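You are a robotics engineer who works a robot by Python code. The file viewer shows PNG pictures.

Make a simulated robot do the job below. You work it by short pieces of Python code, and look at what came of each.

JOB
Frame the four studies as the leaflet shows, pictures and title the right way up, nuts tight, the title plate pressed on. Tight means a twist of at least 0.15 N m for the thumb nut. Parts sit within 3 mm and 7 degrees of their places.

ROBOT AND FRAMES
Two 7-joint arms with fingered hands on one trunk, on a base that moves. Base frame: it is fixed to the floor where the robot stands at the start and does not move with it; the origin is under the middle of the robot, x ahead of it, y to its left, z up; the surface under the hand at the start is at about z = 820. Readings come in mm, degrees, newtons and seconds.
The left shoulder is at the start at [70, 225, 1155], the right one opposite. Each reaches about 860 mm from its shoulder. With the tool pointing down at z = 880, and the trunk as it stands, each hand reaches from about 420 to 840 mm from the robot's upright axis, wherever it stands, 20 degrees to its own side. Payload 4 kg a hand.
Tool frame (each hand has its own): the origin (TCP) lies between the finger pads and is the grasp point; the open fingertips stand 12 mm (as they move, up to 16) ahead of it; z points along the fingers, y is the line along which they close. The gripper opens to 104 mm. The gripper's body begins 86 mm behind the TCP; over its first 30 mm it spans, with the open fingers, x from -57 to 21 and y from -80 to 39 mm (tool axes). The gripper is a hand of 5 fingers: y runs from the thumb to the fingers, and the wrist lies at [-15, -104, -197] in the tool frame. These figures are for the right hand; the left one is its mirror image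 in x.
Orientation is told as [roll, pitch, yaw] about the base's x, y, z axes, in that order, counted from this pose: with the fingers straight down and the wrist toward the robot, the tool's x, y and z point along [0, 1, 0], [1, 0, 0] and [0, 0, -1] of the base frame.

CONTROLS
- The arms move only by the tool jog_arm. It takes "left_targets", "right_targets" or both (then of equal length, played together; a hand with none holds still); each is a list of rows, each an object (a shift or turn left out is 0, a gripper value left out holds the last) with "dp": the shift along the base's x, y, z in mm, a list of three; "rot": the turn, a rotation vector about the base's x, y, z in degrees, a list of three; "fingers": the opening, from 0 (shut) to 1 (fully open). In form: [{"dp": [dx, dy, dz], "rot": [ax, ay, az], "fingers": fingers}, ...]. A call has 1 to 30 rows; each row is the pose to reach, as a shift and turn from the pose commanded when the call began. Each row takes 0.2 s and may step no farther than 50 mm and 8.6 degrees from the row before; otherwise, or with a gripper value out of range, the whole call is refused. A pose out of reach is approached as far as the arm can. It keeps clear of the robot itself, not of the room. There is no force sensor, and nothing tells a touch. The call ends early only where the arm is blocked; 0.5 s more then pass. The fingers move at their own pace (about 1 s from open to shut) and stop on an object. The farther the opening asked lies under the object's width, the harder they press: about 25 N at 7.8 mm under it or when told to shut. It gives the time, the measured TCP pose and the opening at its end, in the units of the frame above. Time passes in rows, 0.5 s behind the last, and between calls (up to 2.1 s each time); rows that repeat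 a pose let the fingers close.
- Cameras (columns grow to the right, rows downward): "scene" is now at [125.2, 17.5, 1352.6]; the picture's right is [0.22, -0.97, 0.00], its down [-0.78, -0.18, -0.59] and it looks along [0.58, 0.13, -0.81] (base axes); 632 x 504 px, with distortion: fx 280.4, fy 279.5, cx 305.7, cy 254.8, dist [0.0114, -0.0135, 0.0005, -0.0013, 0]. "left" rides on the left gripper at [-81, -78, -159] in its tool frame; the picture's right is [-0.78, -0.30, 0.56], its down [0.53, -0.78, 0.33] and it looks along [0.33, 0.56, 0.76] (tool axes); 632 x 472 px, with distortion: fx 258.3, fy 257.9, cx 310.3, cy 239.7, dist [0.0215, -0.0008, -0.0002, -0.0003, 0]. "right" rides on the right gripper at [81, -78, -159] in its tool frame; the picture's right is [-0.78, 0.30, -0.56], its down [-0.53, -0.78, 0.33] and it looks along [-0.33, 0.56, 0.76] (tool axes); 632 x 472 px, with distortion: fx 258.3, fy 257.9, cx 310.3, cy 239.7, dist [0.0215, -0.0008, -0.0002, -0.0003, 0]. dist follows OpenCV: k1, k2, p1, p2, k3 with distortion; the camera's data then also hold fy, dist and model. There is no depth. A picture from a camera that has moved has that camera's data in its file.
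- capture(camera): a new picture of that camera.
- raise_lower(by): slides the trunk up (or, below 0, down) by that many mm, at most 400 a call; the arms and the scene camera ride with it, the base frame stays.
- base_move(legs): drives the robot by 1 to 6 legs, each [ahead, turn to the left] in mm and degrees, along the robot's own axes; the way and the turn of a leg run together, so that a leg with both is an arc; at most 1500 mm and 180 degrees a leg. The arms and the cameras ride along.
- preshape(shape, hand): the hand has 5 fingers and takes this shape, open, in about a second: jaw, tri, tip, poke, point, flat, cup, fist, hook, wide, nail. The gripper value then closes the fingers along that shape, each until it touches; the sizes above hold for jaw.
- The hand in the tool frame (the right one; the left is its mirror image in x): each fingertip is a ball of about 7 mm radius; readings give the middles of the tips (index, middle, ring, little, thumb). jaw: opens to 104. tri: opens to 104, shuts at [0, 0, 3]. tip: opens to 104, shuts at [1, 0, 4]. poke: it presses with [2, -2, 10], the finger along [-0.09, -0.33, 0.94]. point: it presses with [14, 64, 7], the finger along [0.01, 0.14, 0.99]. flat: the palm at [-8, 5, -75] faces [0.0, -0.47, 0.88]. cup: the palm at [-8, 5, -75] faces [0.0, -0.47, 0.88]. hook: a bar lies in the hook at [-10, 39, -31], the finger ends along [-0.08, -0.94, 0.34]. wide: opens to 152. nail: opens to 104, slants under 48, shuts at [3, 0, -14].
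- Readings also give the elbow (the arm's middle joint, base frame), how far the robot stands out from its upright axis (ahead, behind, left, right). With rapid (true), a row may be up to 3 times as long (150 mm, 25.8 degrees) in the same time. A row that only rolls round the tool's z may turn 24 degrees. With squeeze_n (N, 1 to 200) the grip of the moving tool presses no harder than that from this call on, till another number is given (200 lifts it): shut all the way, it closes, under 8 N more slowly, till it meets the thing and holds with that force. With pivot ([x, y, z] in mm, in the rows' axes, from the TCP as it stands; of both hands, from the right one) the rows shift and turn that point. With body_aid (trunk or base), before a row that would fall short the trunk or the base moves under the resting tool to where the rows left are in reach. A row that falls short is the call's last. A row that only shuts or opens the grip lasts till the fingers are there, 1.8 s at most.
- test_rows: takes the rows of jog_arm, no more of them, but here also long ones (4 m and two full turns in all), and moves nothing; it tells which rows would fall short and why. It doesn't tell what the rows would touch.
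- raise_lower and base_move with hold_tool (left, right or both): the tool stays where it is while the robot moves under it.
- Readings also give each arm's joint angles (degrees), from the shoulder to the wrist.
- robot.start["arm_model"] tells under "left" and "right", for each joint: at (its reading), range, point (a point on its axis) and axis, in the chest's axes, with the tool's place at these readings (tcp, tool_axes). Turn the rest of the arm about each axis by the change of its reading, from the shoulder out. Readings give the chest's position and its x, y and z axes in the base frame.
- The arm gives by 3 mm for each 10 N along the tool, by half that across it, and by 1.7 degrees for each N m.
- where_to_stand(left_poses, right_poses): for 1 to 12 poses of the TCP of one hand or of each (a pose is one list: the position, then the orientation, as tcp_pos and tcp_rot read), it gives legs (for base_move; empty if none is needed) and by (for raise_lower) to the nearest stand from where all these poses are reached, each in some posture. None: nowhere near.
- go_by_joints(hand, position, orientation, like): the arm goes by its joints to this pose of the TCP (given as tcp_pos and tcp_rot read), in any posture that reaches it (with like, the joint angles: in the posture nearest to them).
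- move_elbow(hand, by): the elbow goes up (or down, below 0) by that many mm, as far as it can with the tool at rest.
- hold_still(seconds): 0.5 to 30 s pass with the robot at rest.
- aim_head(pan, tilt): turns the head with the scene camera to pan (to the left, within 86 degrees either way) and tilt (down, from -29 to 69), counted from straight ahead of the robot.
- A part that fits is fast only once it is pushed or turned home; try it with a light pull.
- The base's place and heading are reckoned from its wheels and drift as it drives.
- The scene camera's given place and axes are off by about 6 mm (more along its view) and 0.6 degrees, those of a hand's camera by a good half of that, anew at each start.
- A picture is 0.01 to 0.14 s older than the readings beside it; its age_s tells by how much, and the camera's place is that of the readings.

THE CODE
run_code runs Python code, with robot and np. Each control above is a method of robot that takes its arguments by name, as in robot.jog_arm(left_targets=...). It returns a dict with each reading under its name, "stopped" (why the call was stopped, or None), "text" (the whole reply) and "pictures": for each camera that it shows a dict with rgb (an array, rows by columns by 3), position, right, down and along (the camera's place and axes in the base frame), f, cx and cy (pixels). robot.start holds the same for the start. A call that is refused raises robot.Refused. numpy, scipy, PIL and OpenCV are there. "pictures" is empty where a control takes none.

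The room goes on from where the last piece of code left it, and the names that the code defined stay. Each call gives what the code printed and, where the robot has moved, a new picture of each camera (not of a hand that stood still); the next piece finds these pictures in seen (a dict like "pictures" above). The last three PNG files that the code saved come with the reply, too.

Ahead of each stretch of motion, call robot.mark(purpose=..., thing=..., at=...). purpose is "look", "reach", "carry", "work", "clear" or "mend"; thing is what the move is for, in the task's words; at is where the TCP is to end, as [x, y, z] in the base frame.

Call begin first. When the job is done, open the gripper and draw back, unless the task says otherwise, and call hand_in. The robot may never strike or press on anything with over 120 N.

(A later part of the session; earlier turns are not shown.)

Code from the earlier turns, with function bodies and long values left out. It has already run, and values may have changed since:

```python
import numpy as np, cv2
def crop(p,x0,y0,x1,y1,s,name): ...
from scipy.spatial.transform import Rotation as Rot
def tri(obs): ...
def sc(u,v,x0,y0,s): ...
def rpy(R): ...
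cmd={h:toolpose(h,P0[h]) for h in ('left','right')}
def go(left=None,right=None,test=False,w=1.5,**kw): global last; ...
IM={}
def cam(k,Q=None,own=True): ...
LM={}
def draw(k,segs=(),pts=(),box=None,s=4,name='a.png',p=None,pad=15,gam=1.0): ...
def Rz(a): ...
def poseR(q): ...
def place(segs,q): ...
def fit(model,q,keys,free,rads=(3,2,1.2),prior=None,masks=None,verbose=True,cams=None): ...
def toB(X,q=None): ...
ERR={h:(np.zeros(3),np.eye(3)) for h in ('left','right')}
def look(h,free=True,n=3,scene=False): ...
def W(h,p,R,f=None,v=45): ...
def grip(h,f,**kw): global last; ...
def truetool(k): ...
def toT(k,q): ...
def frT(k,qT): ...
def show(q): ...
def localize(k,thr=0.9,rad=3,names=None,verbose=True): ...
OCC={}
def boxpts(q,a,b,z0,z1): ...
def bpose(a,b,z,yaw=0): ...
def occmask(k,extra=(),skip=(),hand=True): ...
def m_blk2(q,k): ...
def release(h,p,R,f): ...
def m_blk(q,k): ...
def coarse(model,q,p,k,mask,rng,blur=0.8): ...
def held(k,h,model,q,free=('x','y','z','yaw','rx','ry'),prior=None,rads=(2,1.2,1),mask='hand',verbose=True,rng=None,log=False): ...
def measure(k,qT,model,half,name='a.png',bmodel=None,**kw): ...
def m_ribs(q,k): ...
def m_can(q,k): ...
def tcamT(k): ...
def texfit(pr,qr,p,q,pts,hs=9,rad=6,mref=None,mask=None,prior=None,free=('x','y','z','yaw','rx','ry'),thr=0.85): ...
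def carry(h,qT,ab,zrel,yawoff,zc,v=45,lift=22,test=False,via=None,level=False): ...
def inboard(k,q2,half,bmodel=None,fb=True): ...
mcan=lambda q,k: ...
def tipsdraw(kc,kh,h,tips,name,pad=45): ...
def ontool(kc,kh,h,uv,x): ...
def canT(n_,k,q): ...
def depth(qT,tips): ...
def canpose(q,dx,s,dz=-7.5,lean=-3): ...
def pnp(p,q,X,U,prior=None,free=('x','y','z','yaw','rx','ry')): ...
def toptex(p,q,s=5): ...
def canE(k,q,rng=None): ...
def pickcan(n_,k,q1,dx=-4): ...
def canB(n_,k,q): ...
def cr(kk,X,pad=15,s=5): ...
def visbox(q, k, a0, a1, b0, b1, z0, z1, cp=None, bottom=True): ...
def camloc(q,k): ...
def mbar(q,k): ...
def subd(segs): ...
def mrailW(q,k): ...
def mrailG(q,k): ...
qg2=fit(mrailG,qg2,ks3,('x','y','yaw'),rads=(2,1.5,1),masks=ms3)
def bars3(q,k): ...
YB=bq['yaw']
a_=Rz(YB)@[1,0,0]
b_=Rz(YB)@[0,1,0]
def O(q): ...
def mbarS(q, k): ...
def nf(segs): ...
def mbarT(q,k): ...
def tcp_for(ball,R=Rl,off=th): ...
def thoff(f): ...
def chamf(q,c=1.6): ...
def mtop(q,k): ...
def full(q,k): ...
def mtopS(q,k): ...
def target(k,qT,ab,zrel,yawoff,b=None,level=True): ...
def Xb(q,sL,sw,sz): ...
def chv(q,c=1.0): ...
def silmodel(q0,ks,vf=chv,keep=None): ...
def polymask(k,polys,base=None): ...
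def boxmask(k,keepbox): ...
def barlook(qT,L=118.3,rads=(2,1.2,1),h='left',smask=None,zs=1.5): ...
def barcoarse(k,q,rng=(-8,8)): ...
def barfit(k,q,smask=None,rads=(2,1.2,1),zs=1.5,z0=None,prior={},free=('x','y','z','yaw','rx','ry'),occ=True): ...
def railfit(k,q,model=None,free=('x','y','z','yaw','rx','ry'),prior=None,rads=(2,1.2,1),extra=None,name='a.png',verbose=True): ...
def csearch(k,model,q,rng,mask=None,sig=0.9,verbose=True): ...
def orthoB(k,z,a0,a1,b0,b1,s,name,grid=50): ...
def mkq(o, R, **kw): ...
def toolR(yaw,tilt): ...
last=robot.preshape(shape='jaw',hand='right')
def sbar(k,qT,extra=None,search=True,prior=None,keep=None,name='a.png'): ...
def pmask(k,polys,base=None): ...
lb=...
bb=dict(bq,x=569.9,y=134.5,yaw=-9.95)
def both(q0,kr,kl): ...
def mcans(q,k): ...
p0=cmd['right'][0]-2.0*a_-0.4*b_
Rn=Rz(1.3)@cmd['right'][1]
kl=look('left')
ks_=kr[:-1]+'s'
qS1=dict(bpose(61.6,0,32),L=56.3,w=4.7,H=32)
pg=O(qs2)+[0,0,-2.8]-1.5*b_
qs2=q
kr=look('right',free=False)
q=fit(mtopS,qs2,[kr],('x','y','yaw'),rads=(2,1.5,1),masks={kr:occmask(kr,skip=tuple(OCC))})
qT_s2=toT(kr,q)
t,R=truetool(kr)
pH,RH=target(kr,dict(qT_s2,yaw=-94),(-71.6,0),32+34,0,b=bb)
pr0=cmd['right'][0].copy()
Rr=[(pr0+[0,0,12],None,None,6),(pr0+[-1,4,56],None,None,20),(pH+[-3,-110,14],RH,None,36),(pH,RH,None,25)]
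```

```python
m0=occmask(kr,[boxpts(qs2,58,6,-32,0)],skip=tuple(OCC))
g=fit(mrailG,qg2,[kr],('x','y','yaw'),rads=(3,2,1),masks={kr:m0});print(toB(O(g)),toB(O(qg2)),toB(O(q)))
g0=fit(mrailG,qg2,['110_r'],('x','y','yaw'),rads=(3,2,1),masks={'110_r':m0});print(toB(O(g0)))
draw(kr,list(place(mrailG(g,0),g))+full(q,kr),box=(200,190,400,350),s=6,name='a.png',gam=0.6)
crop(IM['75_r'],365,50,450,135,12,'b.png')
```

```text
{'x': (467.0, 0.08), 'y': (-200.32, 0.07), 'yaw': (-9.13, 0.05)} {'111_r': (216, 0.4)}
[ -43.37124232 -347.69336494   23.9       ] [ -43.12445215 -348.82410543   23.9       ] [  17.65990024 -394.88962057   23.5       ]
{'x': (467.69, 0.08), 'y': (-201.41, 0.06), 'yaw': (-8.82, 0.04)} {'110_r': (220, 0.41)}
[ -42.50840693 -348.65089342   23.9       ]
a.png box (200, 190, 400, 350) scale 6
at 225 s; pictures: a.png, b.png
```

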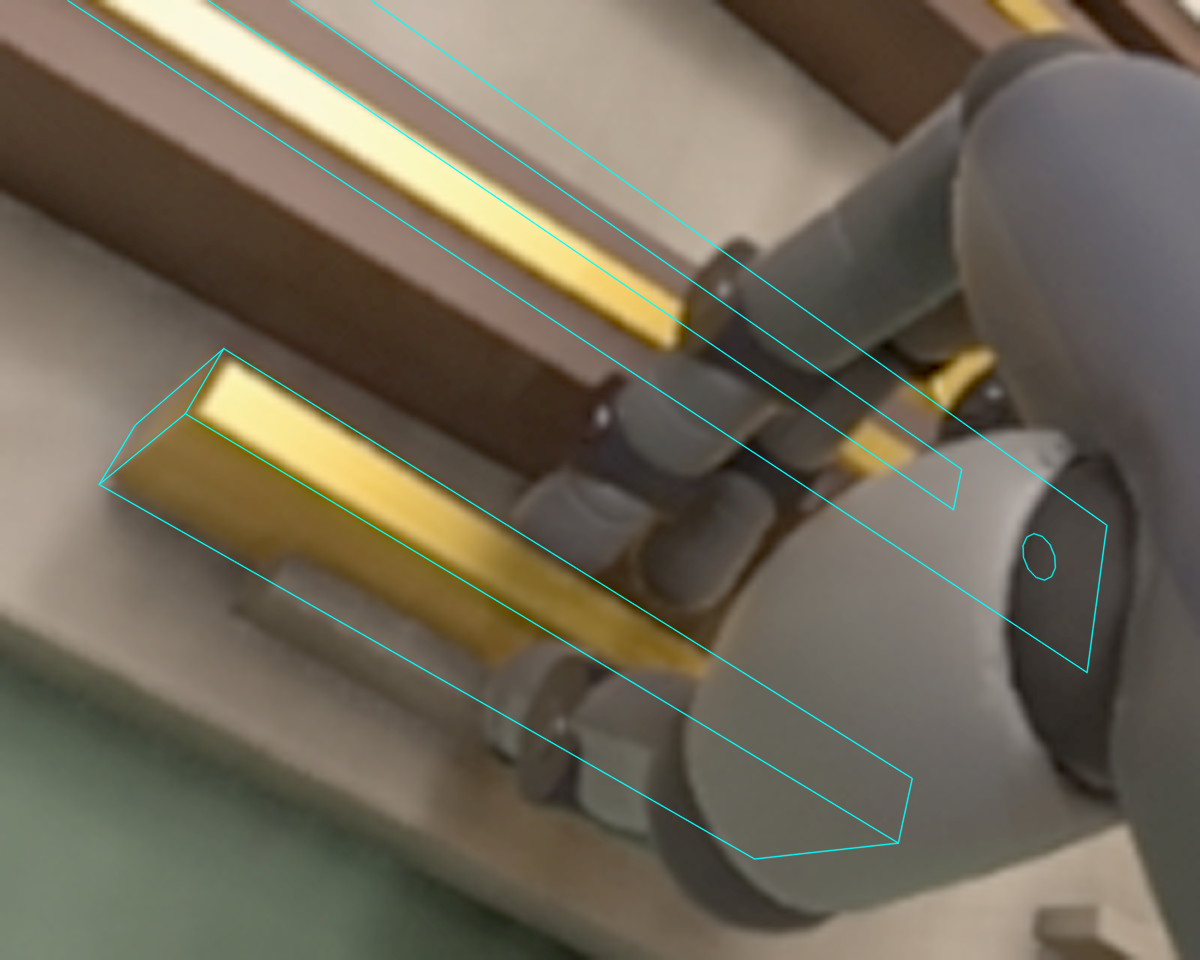

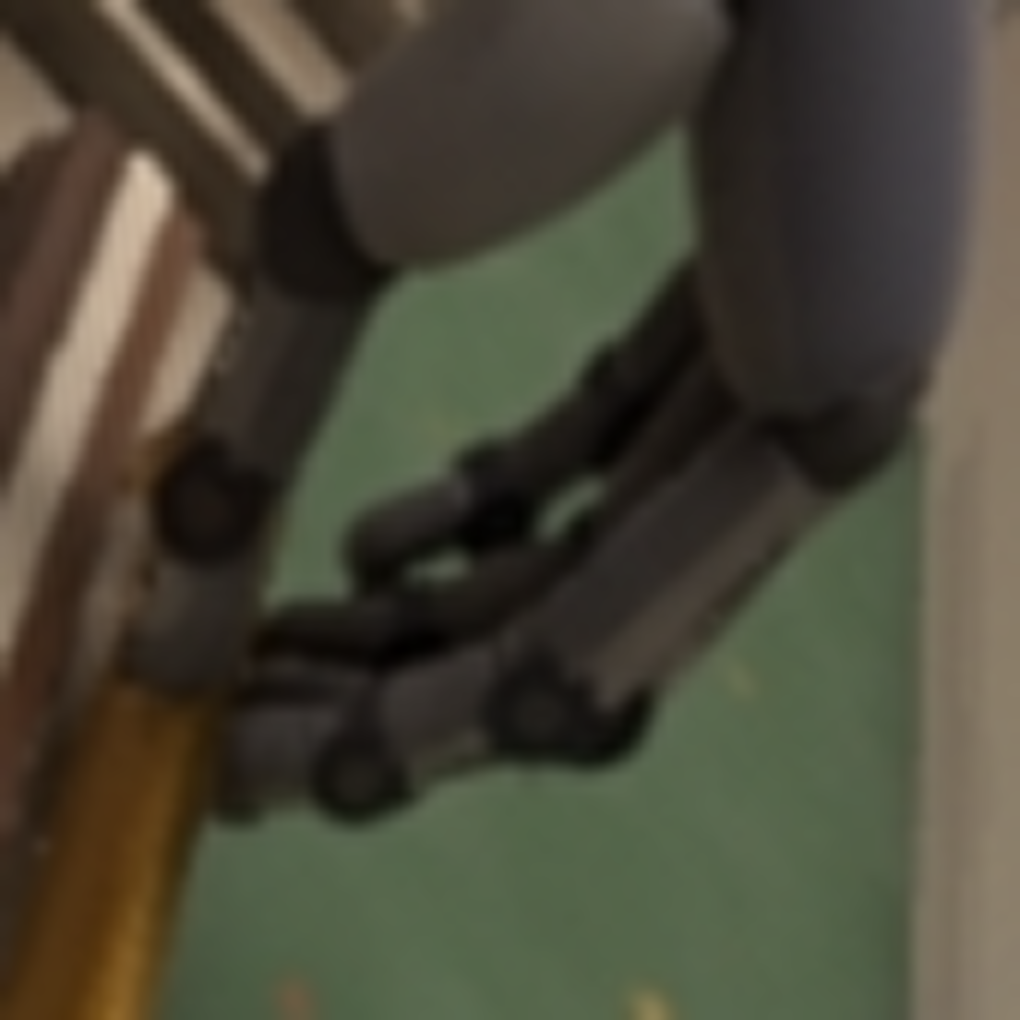

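```python
for kk,nm in (('110_r','a.png'),(kr,'b.png')):
    g=csearch(kk,mrailG,qg2,dict(u=(4,1),v=(9,0.75),yaw=(3,0.3)),mask=m0)
    g=fit(mrailG,g,[kk],('x','y','z','yaw'),rads=(2,1),masks={kk:m0},prior={'z':(871.2,1)});print(toB(O(g)))
    draw(kk,list(place(mrailG(g,0),g)),box=(0,40,400,300),s=3,name=nm,gam=0.7)
```

```text
coarse {'u': np.float64(1.0), 'v': np.float64(-9.0), 'yaw': np.float64(3.0)}
{'x': (467.12, 0.15), 'y': (-211.0, 0.19), 'z': (872.24, 0.26), 'yaw': (-6.34, 0.02)} {'110_r': (560, 0.14)}
[ -41.40908525 -358.19183385   24.93931065]
a.png box (0, 40, 400, 300) scale 3
coarse {'u': np.float64(0.0), 'v': np.float64(-6.75), 'yaw': np.float64(3.0)}
{'x': (467.85, 0.13), 'y': (-209.98, 0.16), 'z': (874.15, 0.21), 'yaw': (-6.42, 0.02)} {'111_r': (590, 0.16)}
[ -40.86418887 -357.06473185   26.84714352]
b.png box (0, 40, 400, 300) scale 3
at 225 s; pictures: a.png, b.png
```

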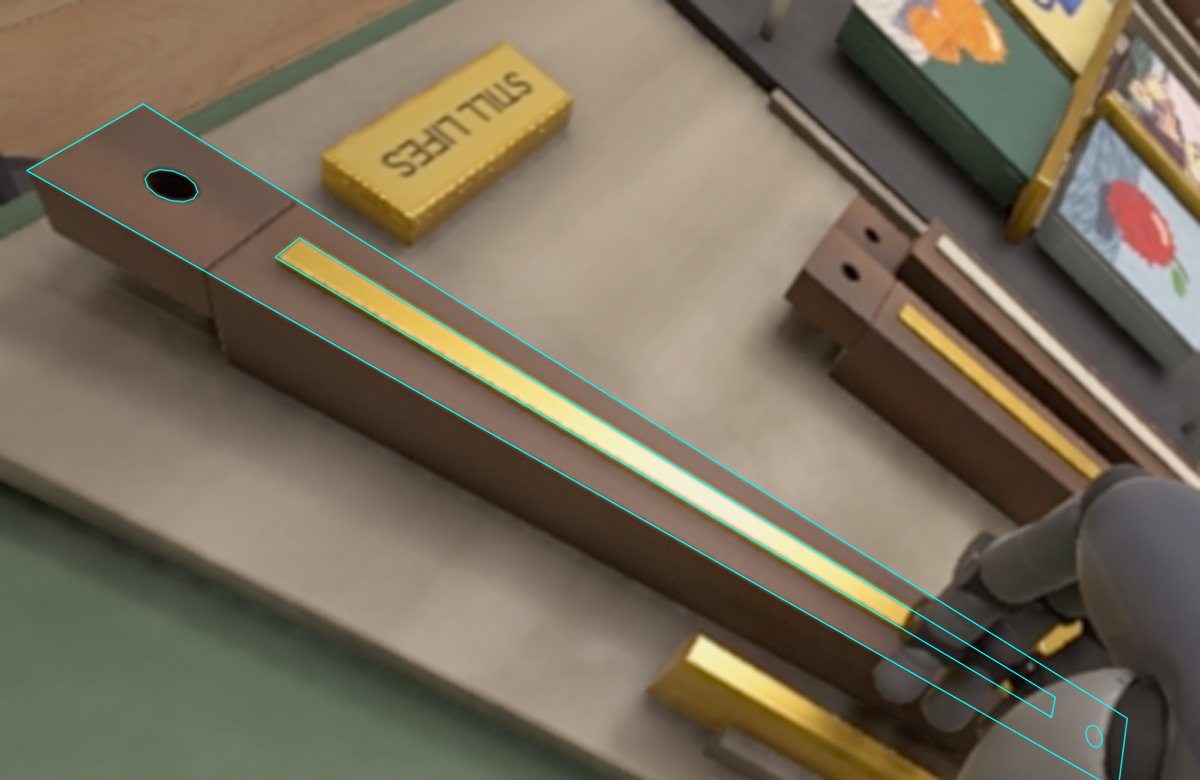

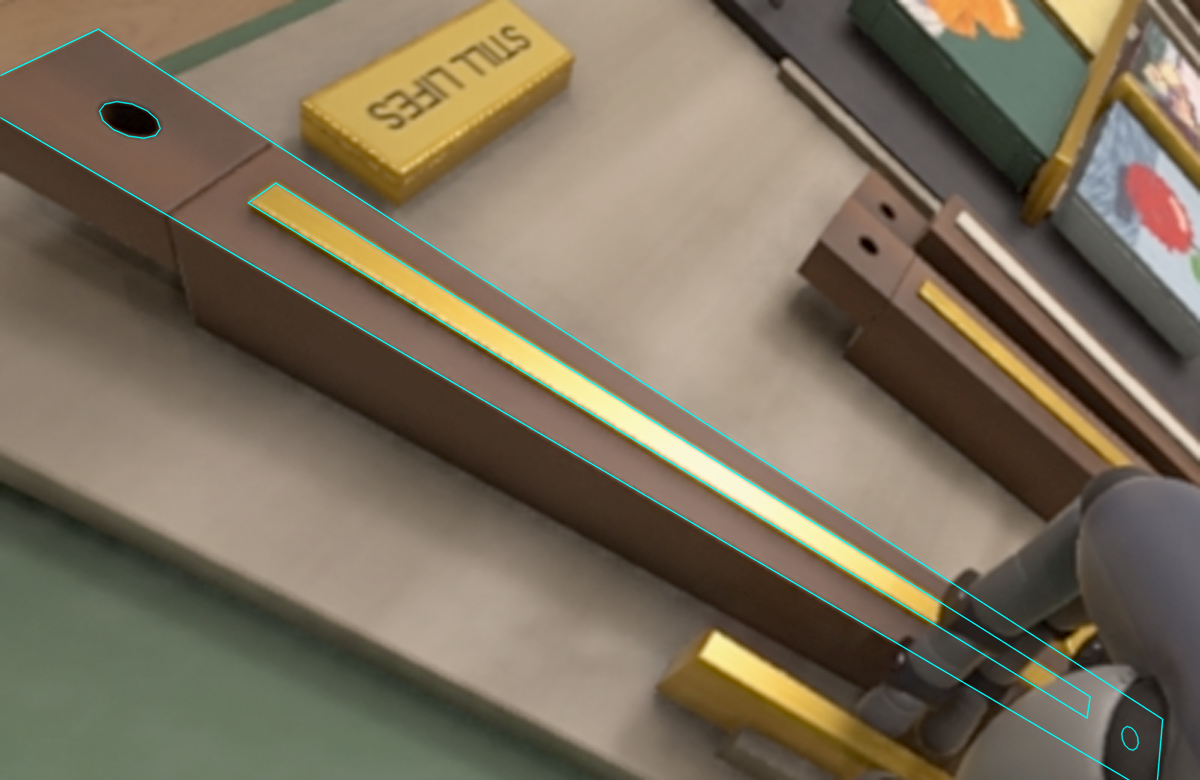

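```python
qg2=dict(g,x=467.1,y=-211.0,z=871.2,yaw=-6.35)
p0=cmd['right'][0].copy()
robot.mark(purpose='mend',thing='second short gold bar: make room beside it',at=[float(v) for v in p0+[0,0,4]+3*b_])
go(right=[(p0+[0,0,4.3],None,0.08,3),(p0+[0,0,3.5]+1*b_,None,0.22,0.7),(p0+[0,0,2.5]+4*b_,None,0.34,1.0)],w=0.2)
kr=look('right',free=False);localize(kr)
g=csearch(kr,mrailG,qg2,dict(u=(3,1),v=(14,1),yaw=(5,0.4)),mask=m0)
g=fit(mrailG,g,[kr],('x','y','z','yaw','rx'),rads=(2,1),masks={kr:m0},prior={'z':(871.2,1)});print(toB(O(g)))
q=fit(mtopS,qs2,[kr],('x','y','yaw'),rads=(2,1.5,1),masks={kr:occmask(kr,skip=tuple(OCC))})
t,R=truetool(kr);print([(poseR(q).T@(t+R@np.array(x)-O(q))).round(1) for x in last['right_fingertips']],poseR(g).T@(O(q)-O(g)))
draw(kr,list(place(mrailG(g,0),g))+full(q,kr),box=(0,40,400,340),s=3,name='a.png',gam=0.7)
```

```text
right cmd [ 519.2 -252.5  870.7] [-0.1  0.1 80.2] read [518.9, -252.6, 872.8] [-0.2, -0.2, 80.1] grip 39.6 q [54.8, 69.2, -91.9, 106.1, 104.5, -35.8, -63.8] t 227.5
112_r tool [ 518.3  -254.05  873.01] [-0.13 -0.31 80.16] cmd-meas [ 0.89  1.53 -2.31] [-0.43  0.13  0.09] tips [[6.4, 25.0, 3.9], [-10.9, 30.8, 3.9], [-27.8, 25.6, 0.6], [-43.1, 27.6, -11.2], [-0.8, -24.9, 3.2]] w 39.6
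112_r loc [ 0.41 -0.41 -0.18 -0.03 -0.06  0.04] [0.33 0.37 0.38] ['h6', 'w6', 'ttl', 'lf2'] 0.25
coarse {'u': np.float64(0.0), 'v': np.float64(14.0), 'yaw': np.float64(5.0)}
{'x': (470.29, 0.34), 'y': (-199.22, 0.44), 'z': (875.11, 0.57), 'yaw': (-0.34, 0.02), 'rx': (-1.46, 0.28)} {'112_r': (544, 0.12)}
[ -40.32516696 -346.03904398   27.81042343]
{'x': (517.98, 0.15), 'y': (-257.64, 0.09), 'yaw': (-10.96, 0.15)} {'112_r': (70, 0.31)}
[array([-6.6, 28.2, -1.7]), array([10.5, 34.3, -1.6]), array([27.5, 29.4,  1.7]), array([42.7, 31.7, 13.6]), array([  1.6, -21.6,  -1.2])] [ 48.03534086 -58.01117819  -5.79356202]
a.png box (0, 40, 400, 340) scale 3
at 227 s; pictures: scene, right, a.png
```

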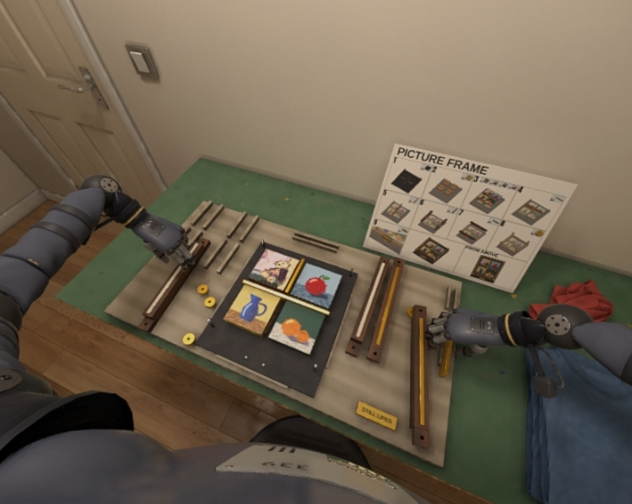

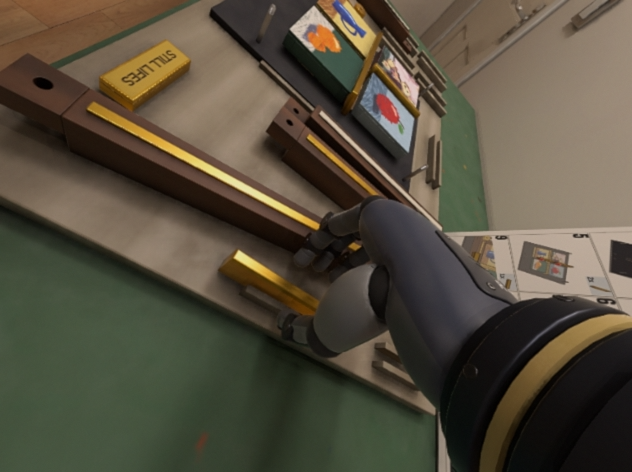

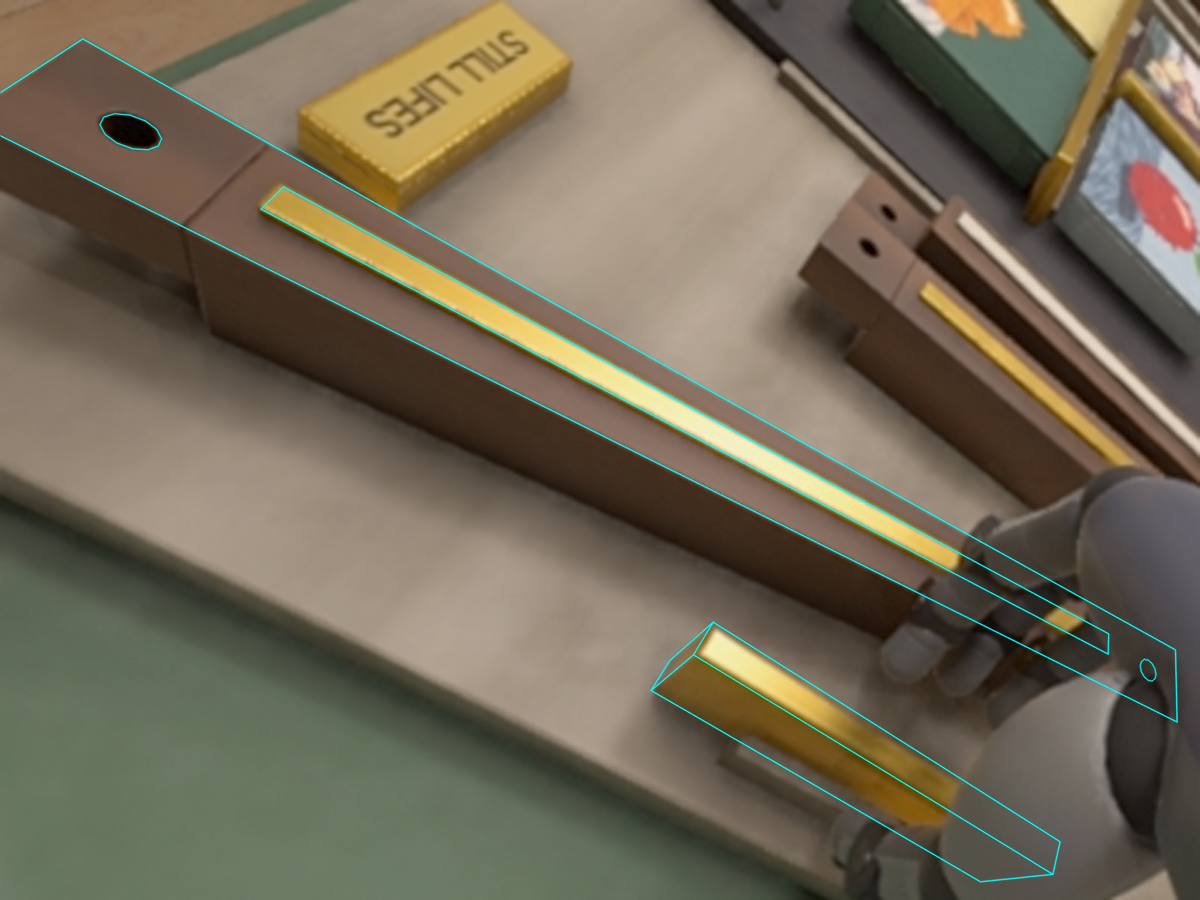

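```python
qg2=dict(g,x=468.6,y=-200.3,z=871.2,rx=0);LM['n4']['gone']=True
pg=p0-0.3*b_
robot.mark(purpose='reach',thing='second short gold bar',at=[float(v) for v in pg])
go(right=[(cmd['right'][0]+[0,0,4]-1*b_,None,0.34,4),(pg+[0,0,6],None,0.2,1.5),(pg,None,0.2,3)],w=0.2)
grip('right',0.0)
kr=look('right',free=False);localize(kr)
q=fit(mtopS,qs2,[kr],('x','y','yaw'),rads=(2,1.5,1),masks={kr:occmask(kr,skip=tuple(OCC))})
qT_s2=toT(kr,q);print({a:round(float(qT_s2[a]),2) for a in ('x','y','z','yaw','rx','ry')})
t,R=truetool(kr);print([(poseR(q).T@(t+R@np.array(x)-O(q))).round(1) for x in last['right_fingertips']])
draw(kr,full(q,kr),name='a.png',s=6,pad=40)
```

```text
right cmd [ 518.5 -256.8  868.2] [-0.1  0.1 80.2] read [518.0, -257.8, 868.5] [-0.1, 0.1, 80.3] grip 20.0 q [54.2, 69.2, -91.8, 105.2, 104.9, -36.0, -64.8] t 229.2
right grip 5.0 [[7.0, 8.3, 4.0], [-10.7, 7.5, 3.4], [-28.1, 7.3, 1.5], [-43.2, 4.8, -12.1], [-0.5, -11.5, 2.7]] [518.9, -256.6, 869.5] None t 230.3
113_r tool [ 518.74 -256.49  867.78] [-0.04  0.13 80.35] cmd-meas [-0.28 -0.28  0.42] [-0.02 -0.04 -0.1 ] tips [[7.0, 8.3, 4.0], [-10.7, 7.5, 3.4], [-28.1, 7.3, 1.5], [-43.2, 4.8, -12.1], [-0.5, -11.5, 2.7]] w 5.0
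113_r loc [-0.75 -1.51  0.5  -0.02 -0.05  0.03] [0.33 0.37 0.38] ['h6', 'w6', 'ttl', 'lf2'] 0.25
{'x': (518.07, 0.15), 'y': (-259.23, 0.09), 'yaw': (-10.77, 0.14)} {'113_r': (76, 0.25)}
{'x': -1.21, 'y': -0.17, 'z': 2.45, 'yaw': -91.15, 'rx': 0.14, 'ry': 0.1}
[array([-7.3,  9.4, -6.5]), array([10.4,  8.9, -5.9]), array([27.8,  9.1, -3.9]), array([42.9,  6.9,  9.7]), array([  0.5, -10.3,  -5.1])]
a.png box [180, 202, 397, 370] scale 5
at 230 s; pictures: scene, right, a.png
```

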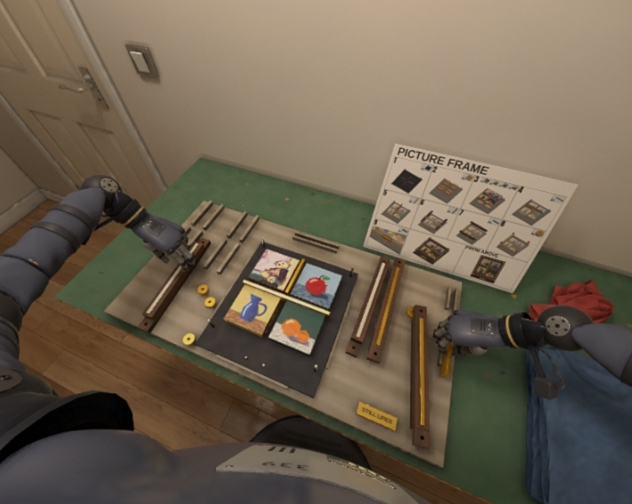

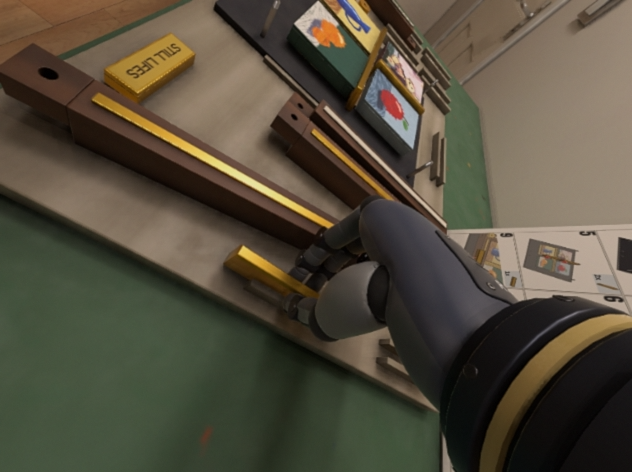

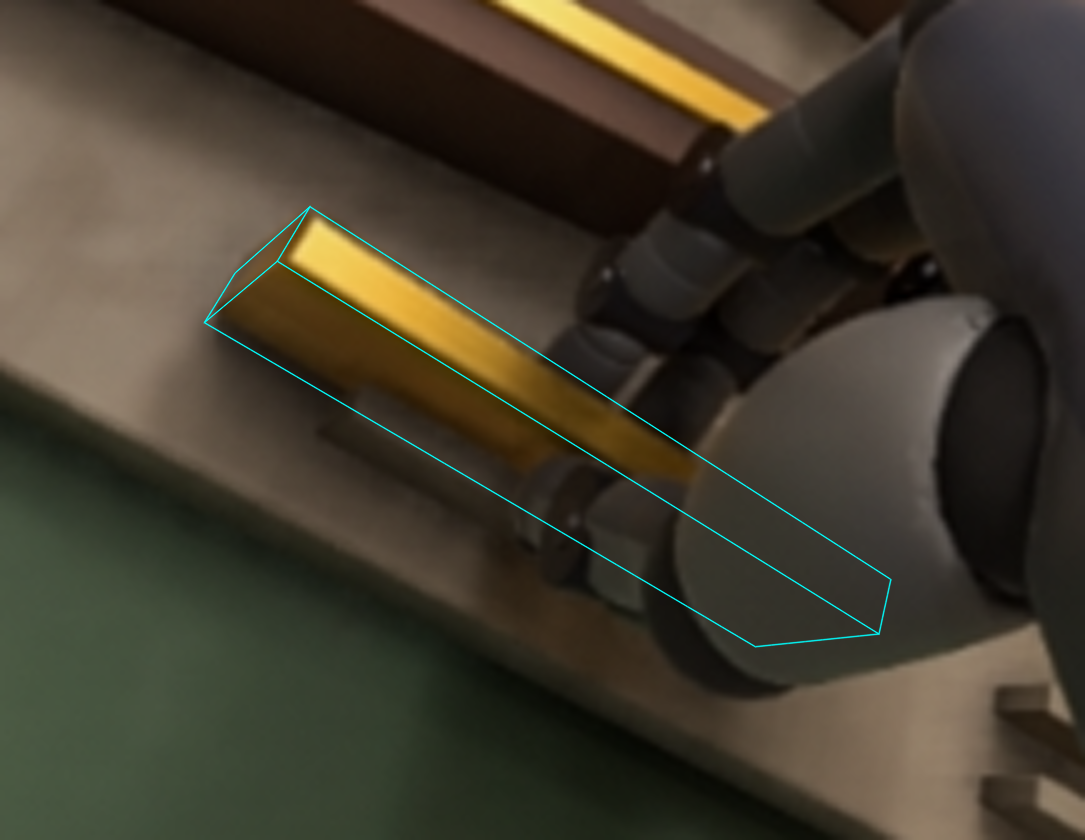

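```python
pH,RH=target(kr,dict(qT_s2,yaw=-94),(-71.6,0),32+30,0,b=bb);print(pH,rpy(RH))
pr0=cmd['right'][0].copy()
Rr=[(pr0+[0,0,12],None,None,6),(pr0+[-1,4,56],None,None,20),(pH+[-3,-100,18],RH,None,34),(pH,RH,None,22)]
robot.mark(purpose='carry',thing='second short gold bar',at=[float(v) for v in pH])
go(right=Rr)
kr=look('right',scene=True);localize(kr);kl=look('left');localize(kl);ks_=kr[:-1]+'s';localize(ks_,verbose=False)
qa=frT(kr,dict(qT_s2,yaw=-94));print(toB(O(qa)))
draw(kr,full(qa,kr)+list(place(m_ribs(bb,kr),bb)),name='a.png',s=7,box=(195,210,340,340));draw(kl,full(qa,kl),name='b.png',s=10,pad=25);draw(ks_,full(qa,ks_),name='c.png',s=10)
```

```text
[499.68411883 149.34246994 906.69992476] [-0.0677674  0.1438093 83.9210406]
right cmd [499.7 149.3 906.7] [-0.1  0.1 83.9] read [499.1, 149.8, 906.8] [-0.3, 0.3, 83.7] grip 1.9 q [58.9, 9.9, -92.8, 97.2, 54.2, -49.7, 6.8] t 234.8
114_r tool [498.53 148.26 907.69] [-0.24  0.33 83.66] cmd-meas [ 1.15  1.08 -0.99] [0.21 0.15 0.26] tips [[11.3, 7.4, 4.2], [-10.7, 7.5, 3.4], [-26.8, 6.9, 0.8], [-43.2, 4.8, -12.1], [-1.4, -11.8, 3.0]] w 1.9
114_r loc [ 0.7  -0.67 -0.4  -0.04 -0.01 -0.04] [0.59 0.75 0.67] ['n1'] 0.12
115_l tool [583.74 429.97 905.23] [  0.22   0.06 -96.28] cmd-meas [ 0.05 -3.13  0.75] [-0.21  0.3   0.3 ] tips [[-8.2, 30.2, 3.8], [7.7, 31.3, 4.3], [25.4, -7.2, -56.1], [36.4, -8.5, -62.1], [0.7, -30.8, 3.0]] w 46.6
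115_l loc [ 0.39 -0.31 -0.14  0.04 -0.    0.04] [0.37 0.42 0.65] ['n1', 'h4', 'lf0', 'lf1', 'lf2', 'lf3', 'lf4', 'lf5', 'lf6', 'lf9'] 0.1
[-71.39785015  -0.78658325  62.42550937]
a.png box (195, 210, 340, 340) scale 7
b.png box [216, 2, 347, 138] scale 8
c.png box [242, 276, 299, 356] scale 10
at 235 s; pictures: scene, right, a.png, b.png, c.png
```

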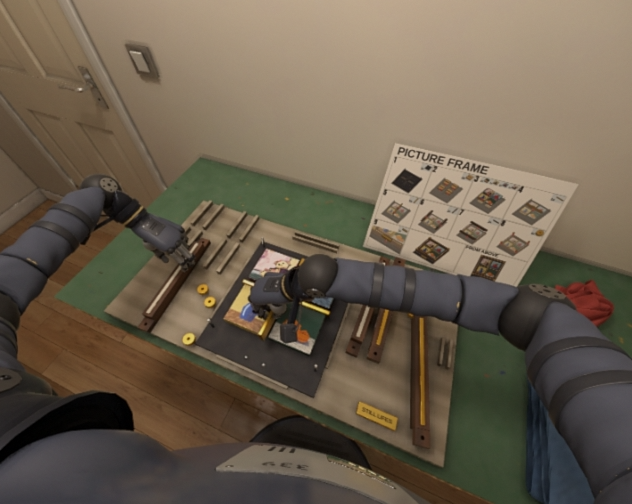

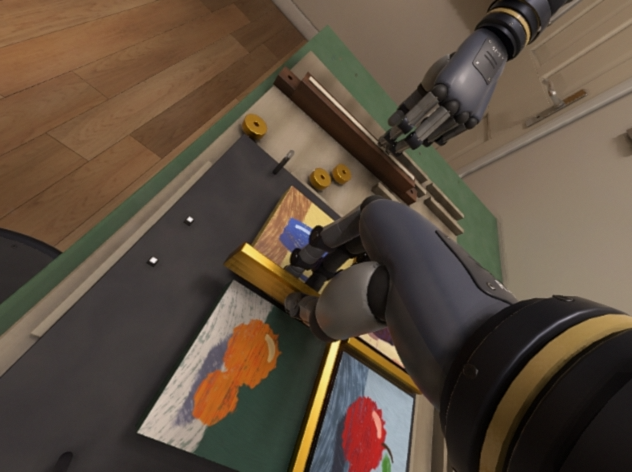

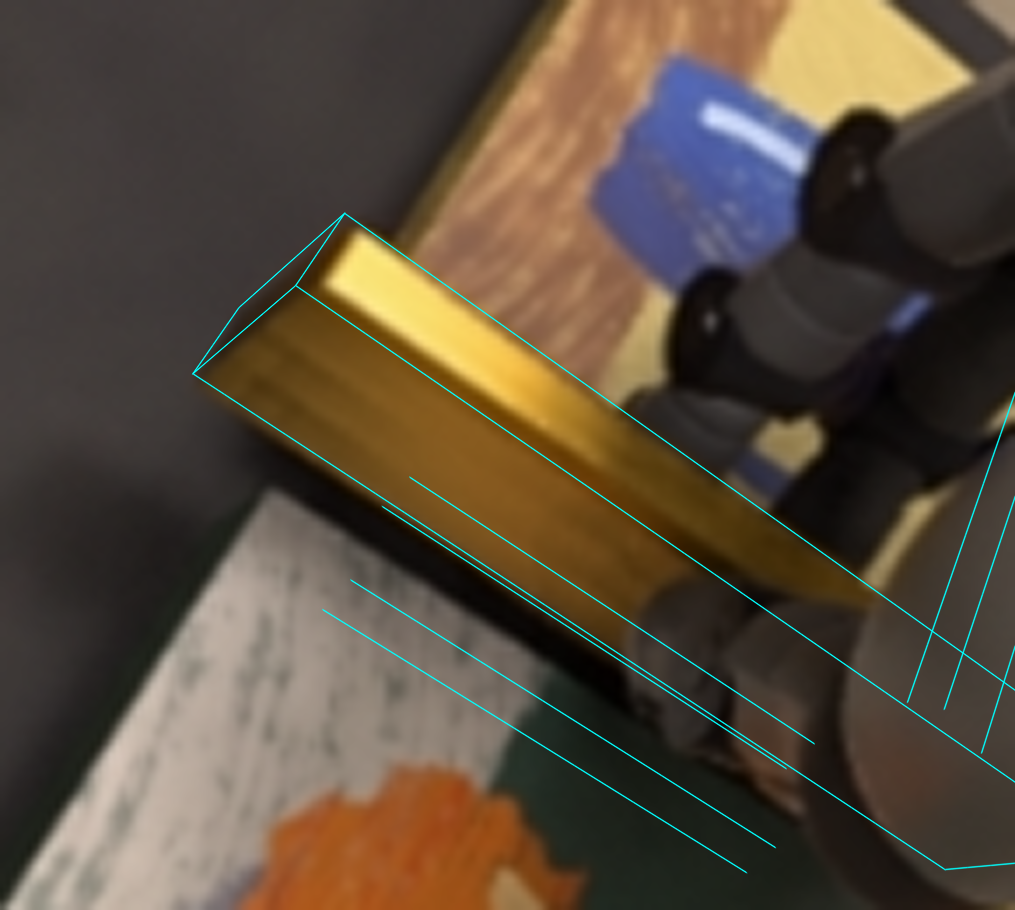

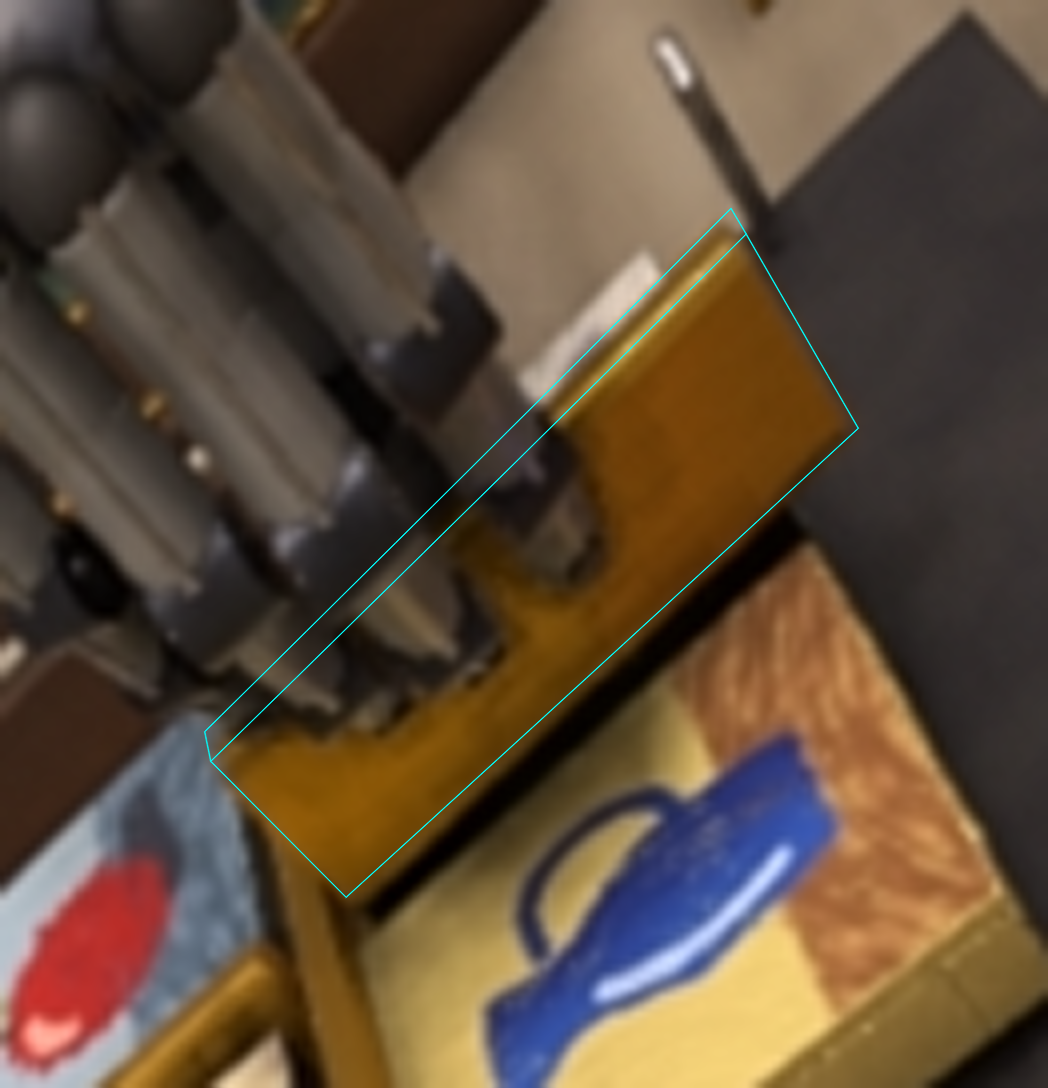

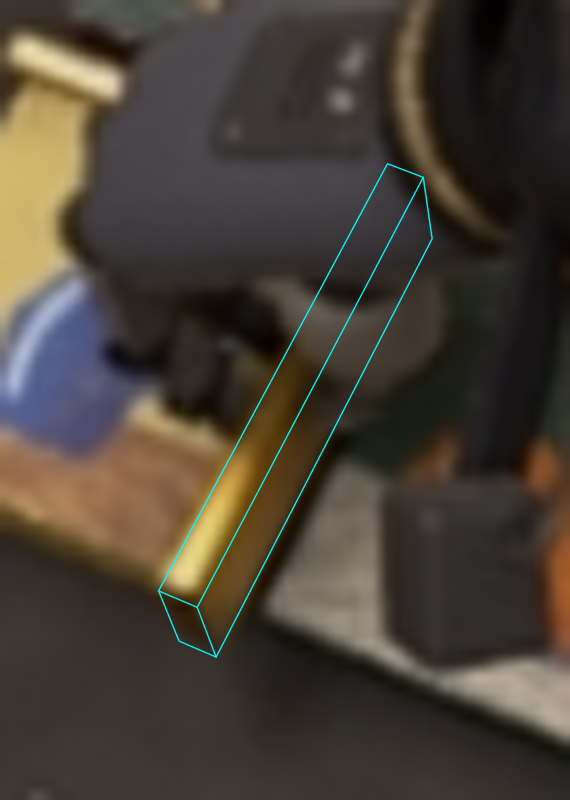

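```python
p0=cmd['right'][0]+0.7*b_
go(right=[(p0+[0,0,-1],None,None,3),(p0+[0,0,-20.5],None,None,5),(p0+[0,0,-20.5]+8.3*a_,None,None,2)],w=0.3)
kr=look('right',free=False,scene=True);localize(kr);kl=look('left');localize(kl);ks_=kr[:-1]+'s';localize(ks_,verbose=False)
qa=frT(kr,dict(qT_s2,yaw=-94));print(toB(O(qa)))
draw(kr,full(qa,kr)+list(place(mtopS(lb,0),lb))+list(place(mtopS(qS1,0),qS1)),name='a.png',s=4,box=(195,210,440,472));draw(kl,full(qa,kl)+list(place(mtopS(lb,0),lb)),name='b.png',s=8)
```

```text
right cmd [508.  148.6 886.2] [-0.1  0.1 83.9] read [508.6, 148.0, 886.0] [-0.2, 0.2, 83.7] grip 2.0 q [57.6, 9.5, -93.4, 93.4, 54.8, -47.2, 3.9] t 236.9
116_r tool [507.23 148.39 887.5 ] [-0.23  0.17 83.78] cmd-meas [ 0.75  0.2  -1.3 ] [0.05 0.16 0.14] tips [[7.0, 8.7, 3.7], [-10.7, 7.5, 3.4], [-26.5, 6.4, 0.3], [-43.2, 4.8, -12.1], [0.2, -11.0, 2.6]] w 2.0
no landmarks
117_l tool [583.72 429.85 905.24] [  0.21   0.05 -96.28] cmd-meas [ 0.06 -3.01  0.75] [-0.2   0.29  0.3 ] tips [[-8.2, 30.2, 3.8], [7.7, 31.3, 4.3], [25.4, -7.2, -56.1], [36.4, -8.5, -62.1], [0.7, -30.8, 3.0]] w 46.6
117_l loc [ 0.47 -0.32 -0.14  0.04 -0.    0.04] [0.37 0.42 0.65] ['n1', 'h4', 'lf0', 'lf1', 'lf2', 'lf3', 'lf4', 'lf5', 'lf6', 'lf9'] 0.09
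[-63.77412653   1.53291619  42.65813417]
a.png box (195, 210, 440, 472) scale 4
b.png box [224, 33, 341, 189] scale 7
at 237 s; pictures: scene, right, a.png, b.png
```

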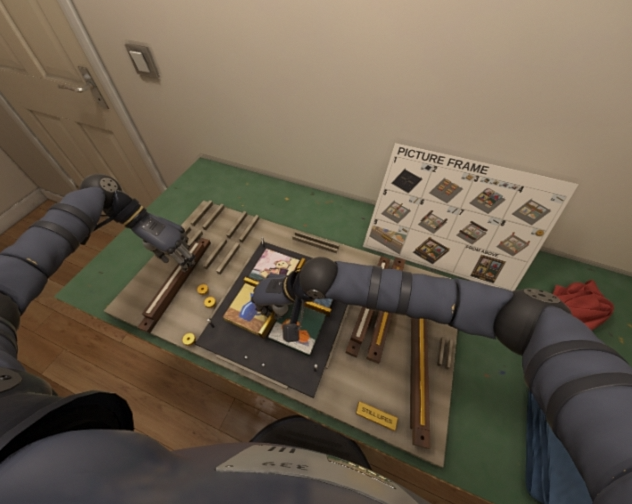

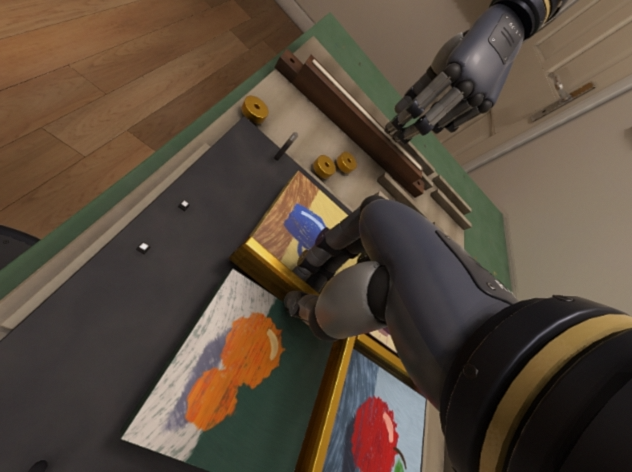

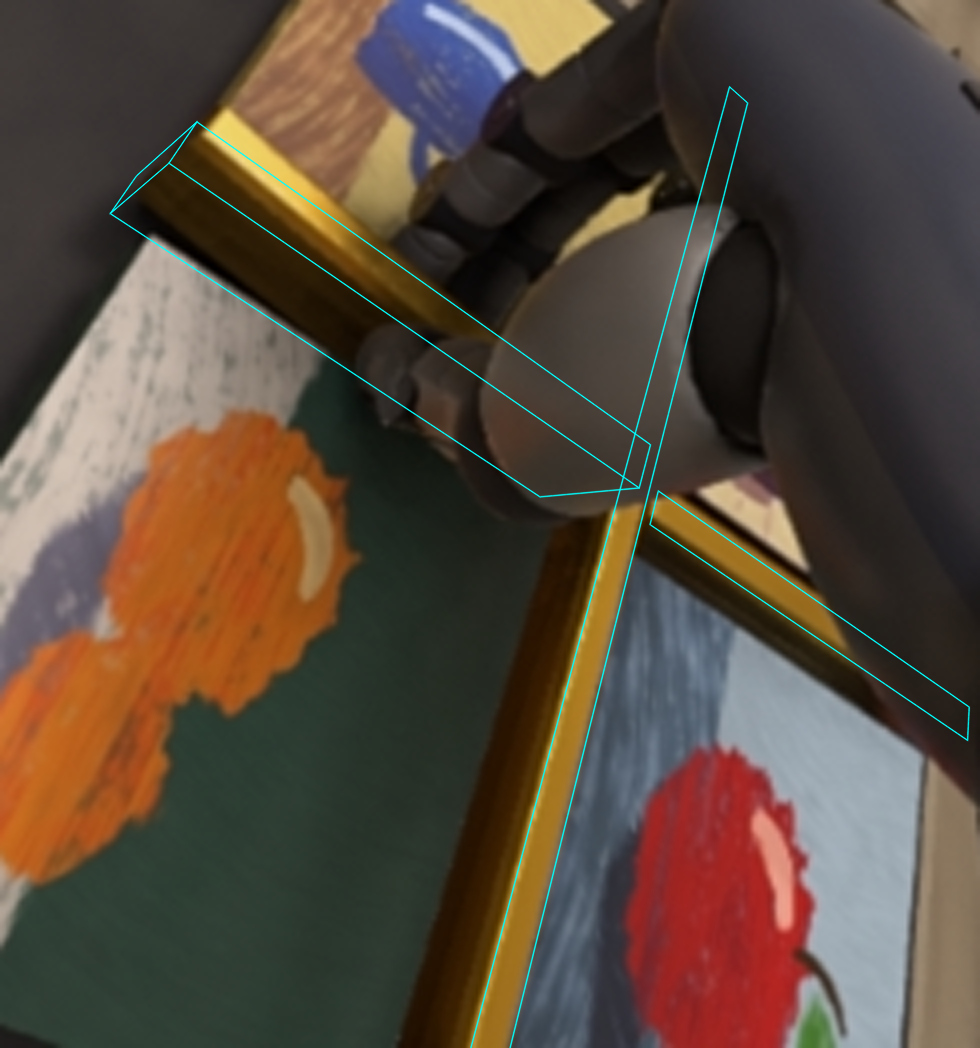

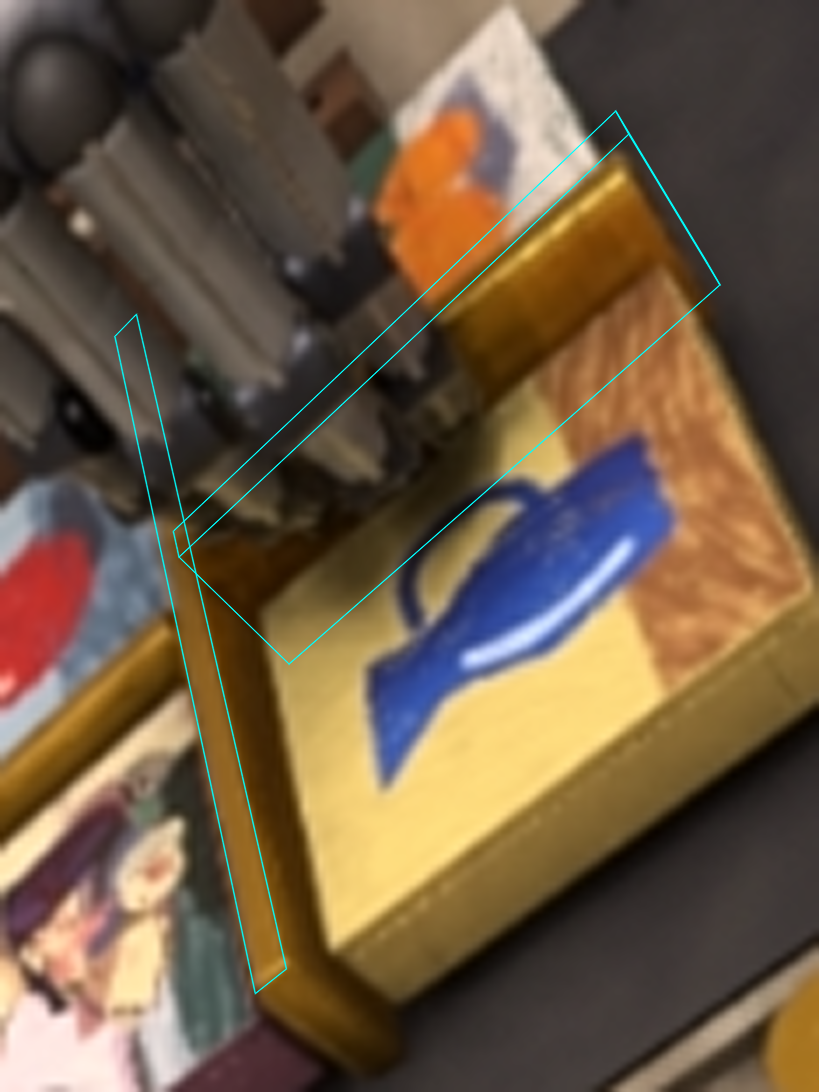

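```python
P=tri([(cam(kr),sc(224,107,195,210,4)),(cam(kl),sc(622,172,224,33,7))]);print(toB(P[0]),P[1])
q0=dict(qa,yaw=qa['yaw']-3.5,ry=-3);q0.update(zip('xyz',P[0]-poseR(q0)@[-55,3.7,0]))
mL_=pmask(kl,[[sc(u,v,224,33,7) for u,v in [(0,0),(340,100),(440,300),(500,400),(400,500),(220,560),(0,560)]]])
ms_=silmodel(q0,[kl],keep=lambda A,B:max(A[2],B[2])>-10)
md=lambda q,k:(mtopS(q,k) if k!=kl else ms_(q,k))
q=fit(md,q0,[kr,kl],('x','y','z','yaw','ry'),rads=(1.5,1),masks={kr:occmask(kr,skip=tuple(OCC)),kl:mL_},prior={'z':(qa['z']-1,1.5)})
print(toB(O(q)),q['yaw']-YB,{a:round(float(toT(kr,q)[a]),2) for a in ('x','y','z','yaw','rx','ry')})
print(np.array([toB(O(q)+poseR(q)@np.array([sx*56.3,0,z])) for sx in(-1,1) for z in(0,-32)]).round(1))
draw(kr,full(q,kr),name='a.png',s=7,box=(205,215,340,340),gam=0.7);draw(kl,full(q,kl),name='b.png',s=10);draw(ks_,full(q,ks_),name='c.png',s=10)
```

```text
[-116.62392582   12.67942453   41.36018767] [0.95, 0.57]
{'x': (510.96, 0.26), 'y': (151.17, 0.24), 'z': (890.87, 0.38), 'yaw': (-12.66, 0.39), 'ry': (-2.21, 0.57)} {'116_r': (47, 0.39), '117_l': (26, 0.14)}
[-60.80687403   6.10388355  43.57062177] -2.714194993972022 {'x': 3.15, 'y': -3.43, 'z': 3.37, 'yaw': -96.45, 'rx': 0.13, 'ry': -1.96}
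[[-117.     8.8   41.4]
 [-115.8    8.7    9.4]
 [  -4.6    3.4   45.7]
 [  -3.4    3.4   13.8]]
a.png box (205, 215, 340, 340) scale 7
b.png box [230, 38, 340, 143] scale 10
c.png box [242, 275, 300, 353] scale 10
at 237 s; pictures: a.png, b.png, c.png
```

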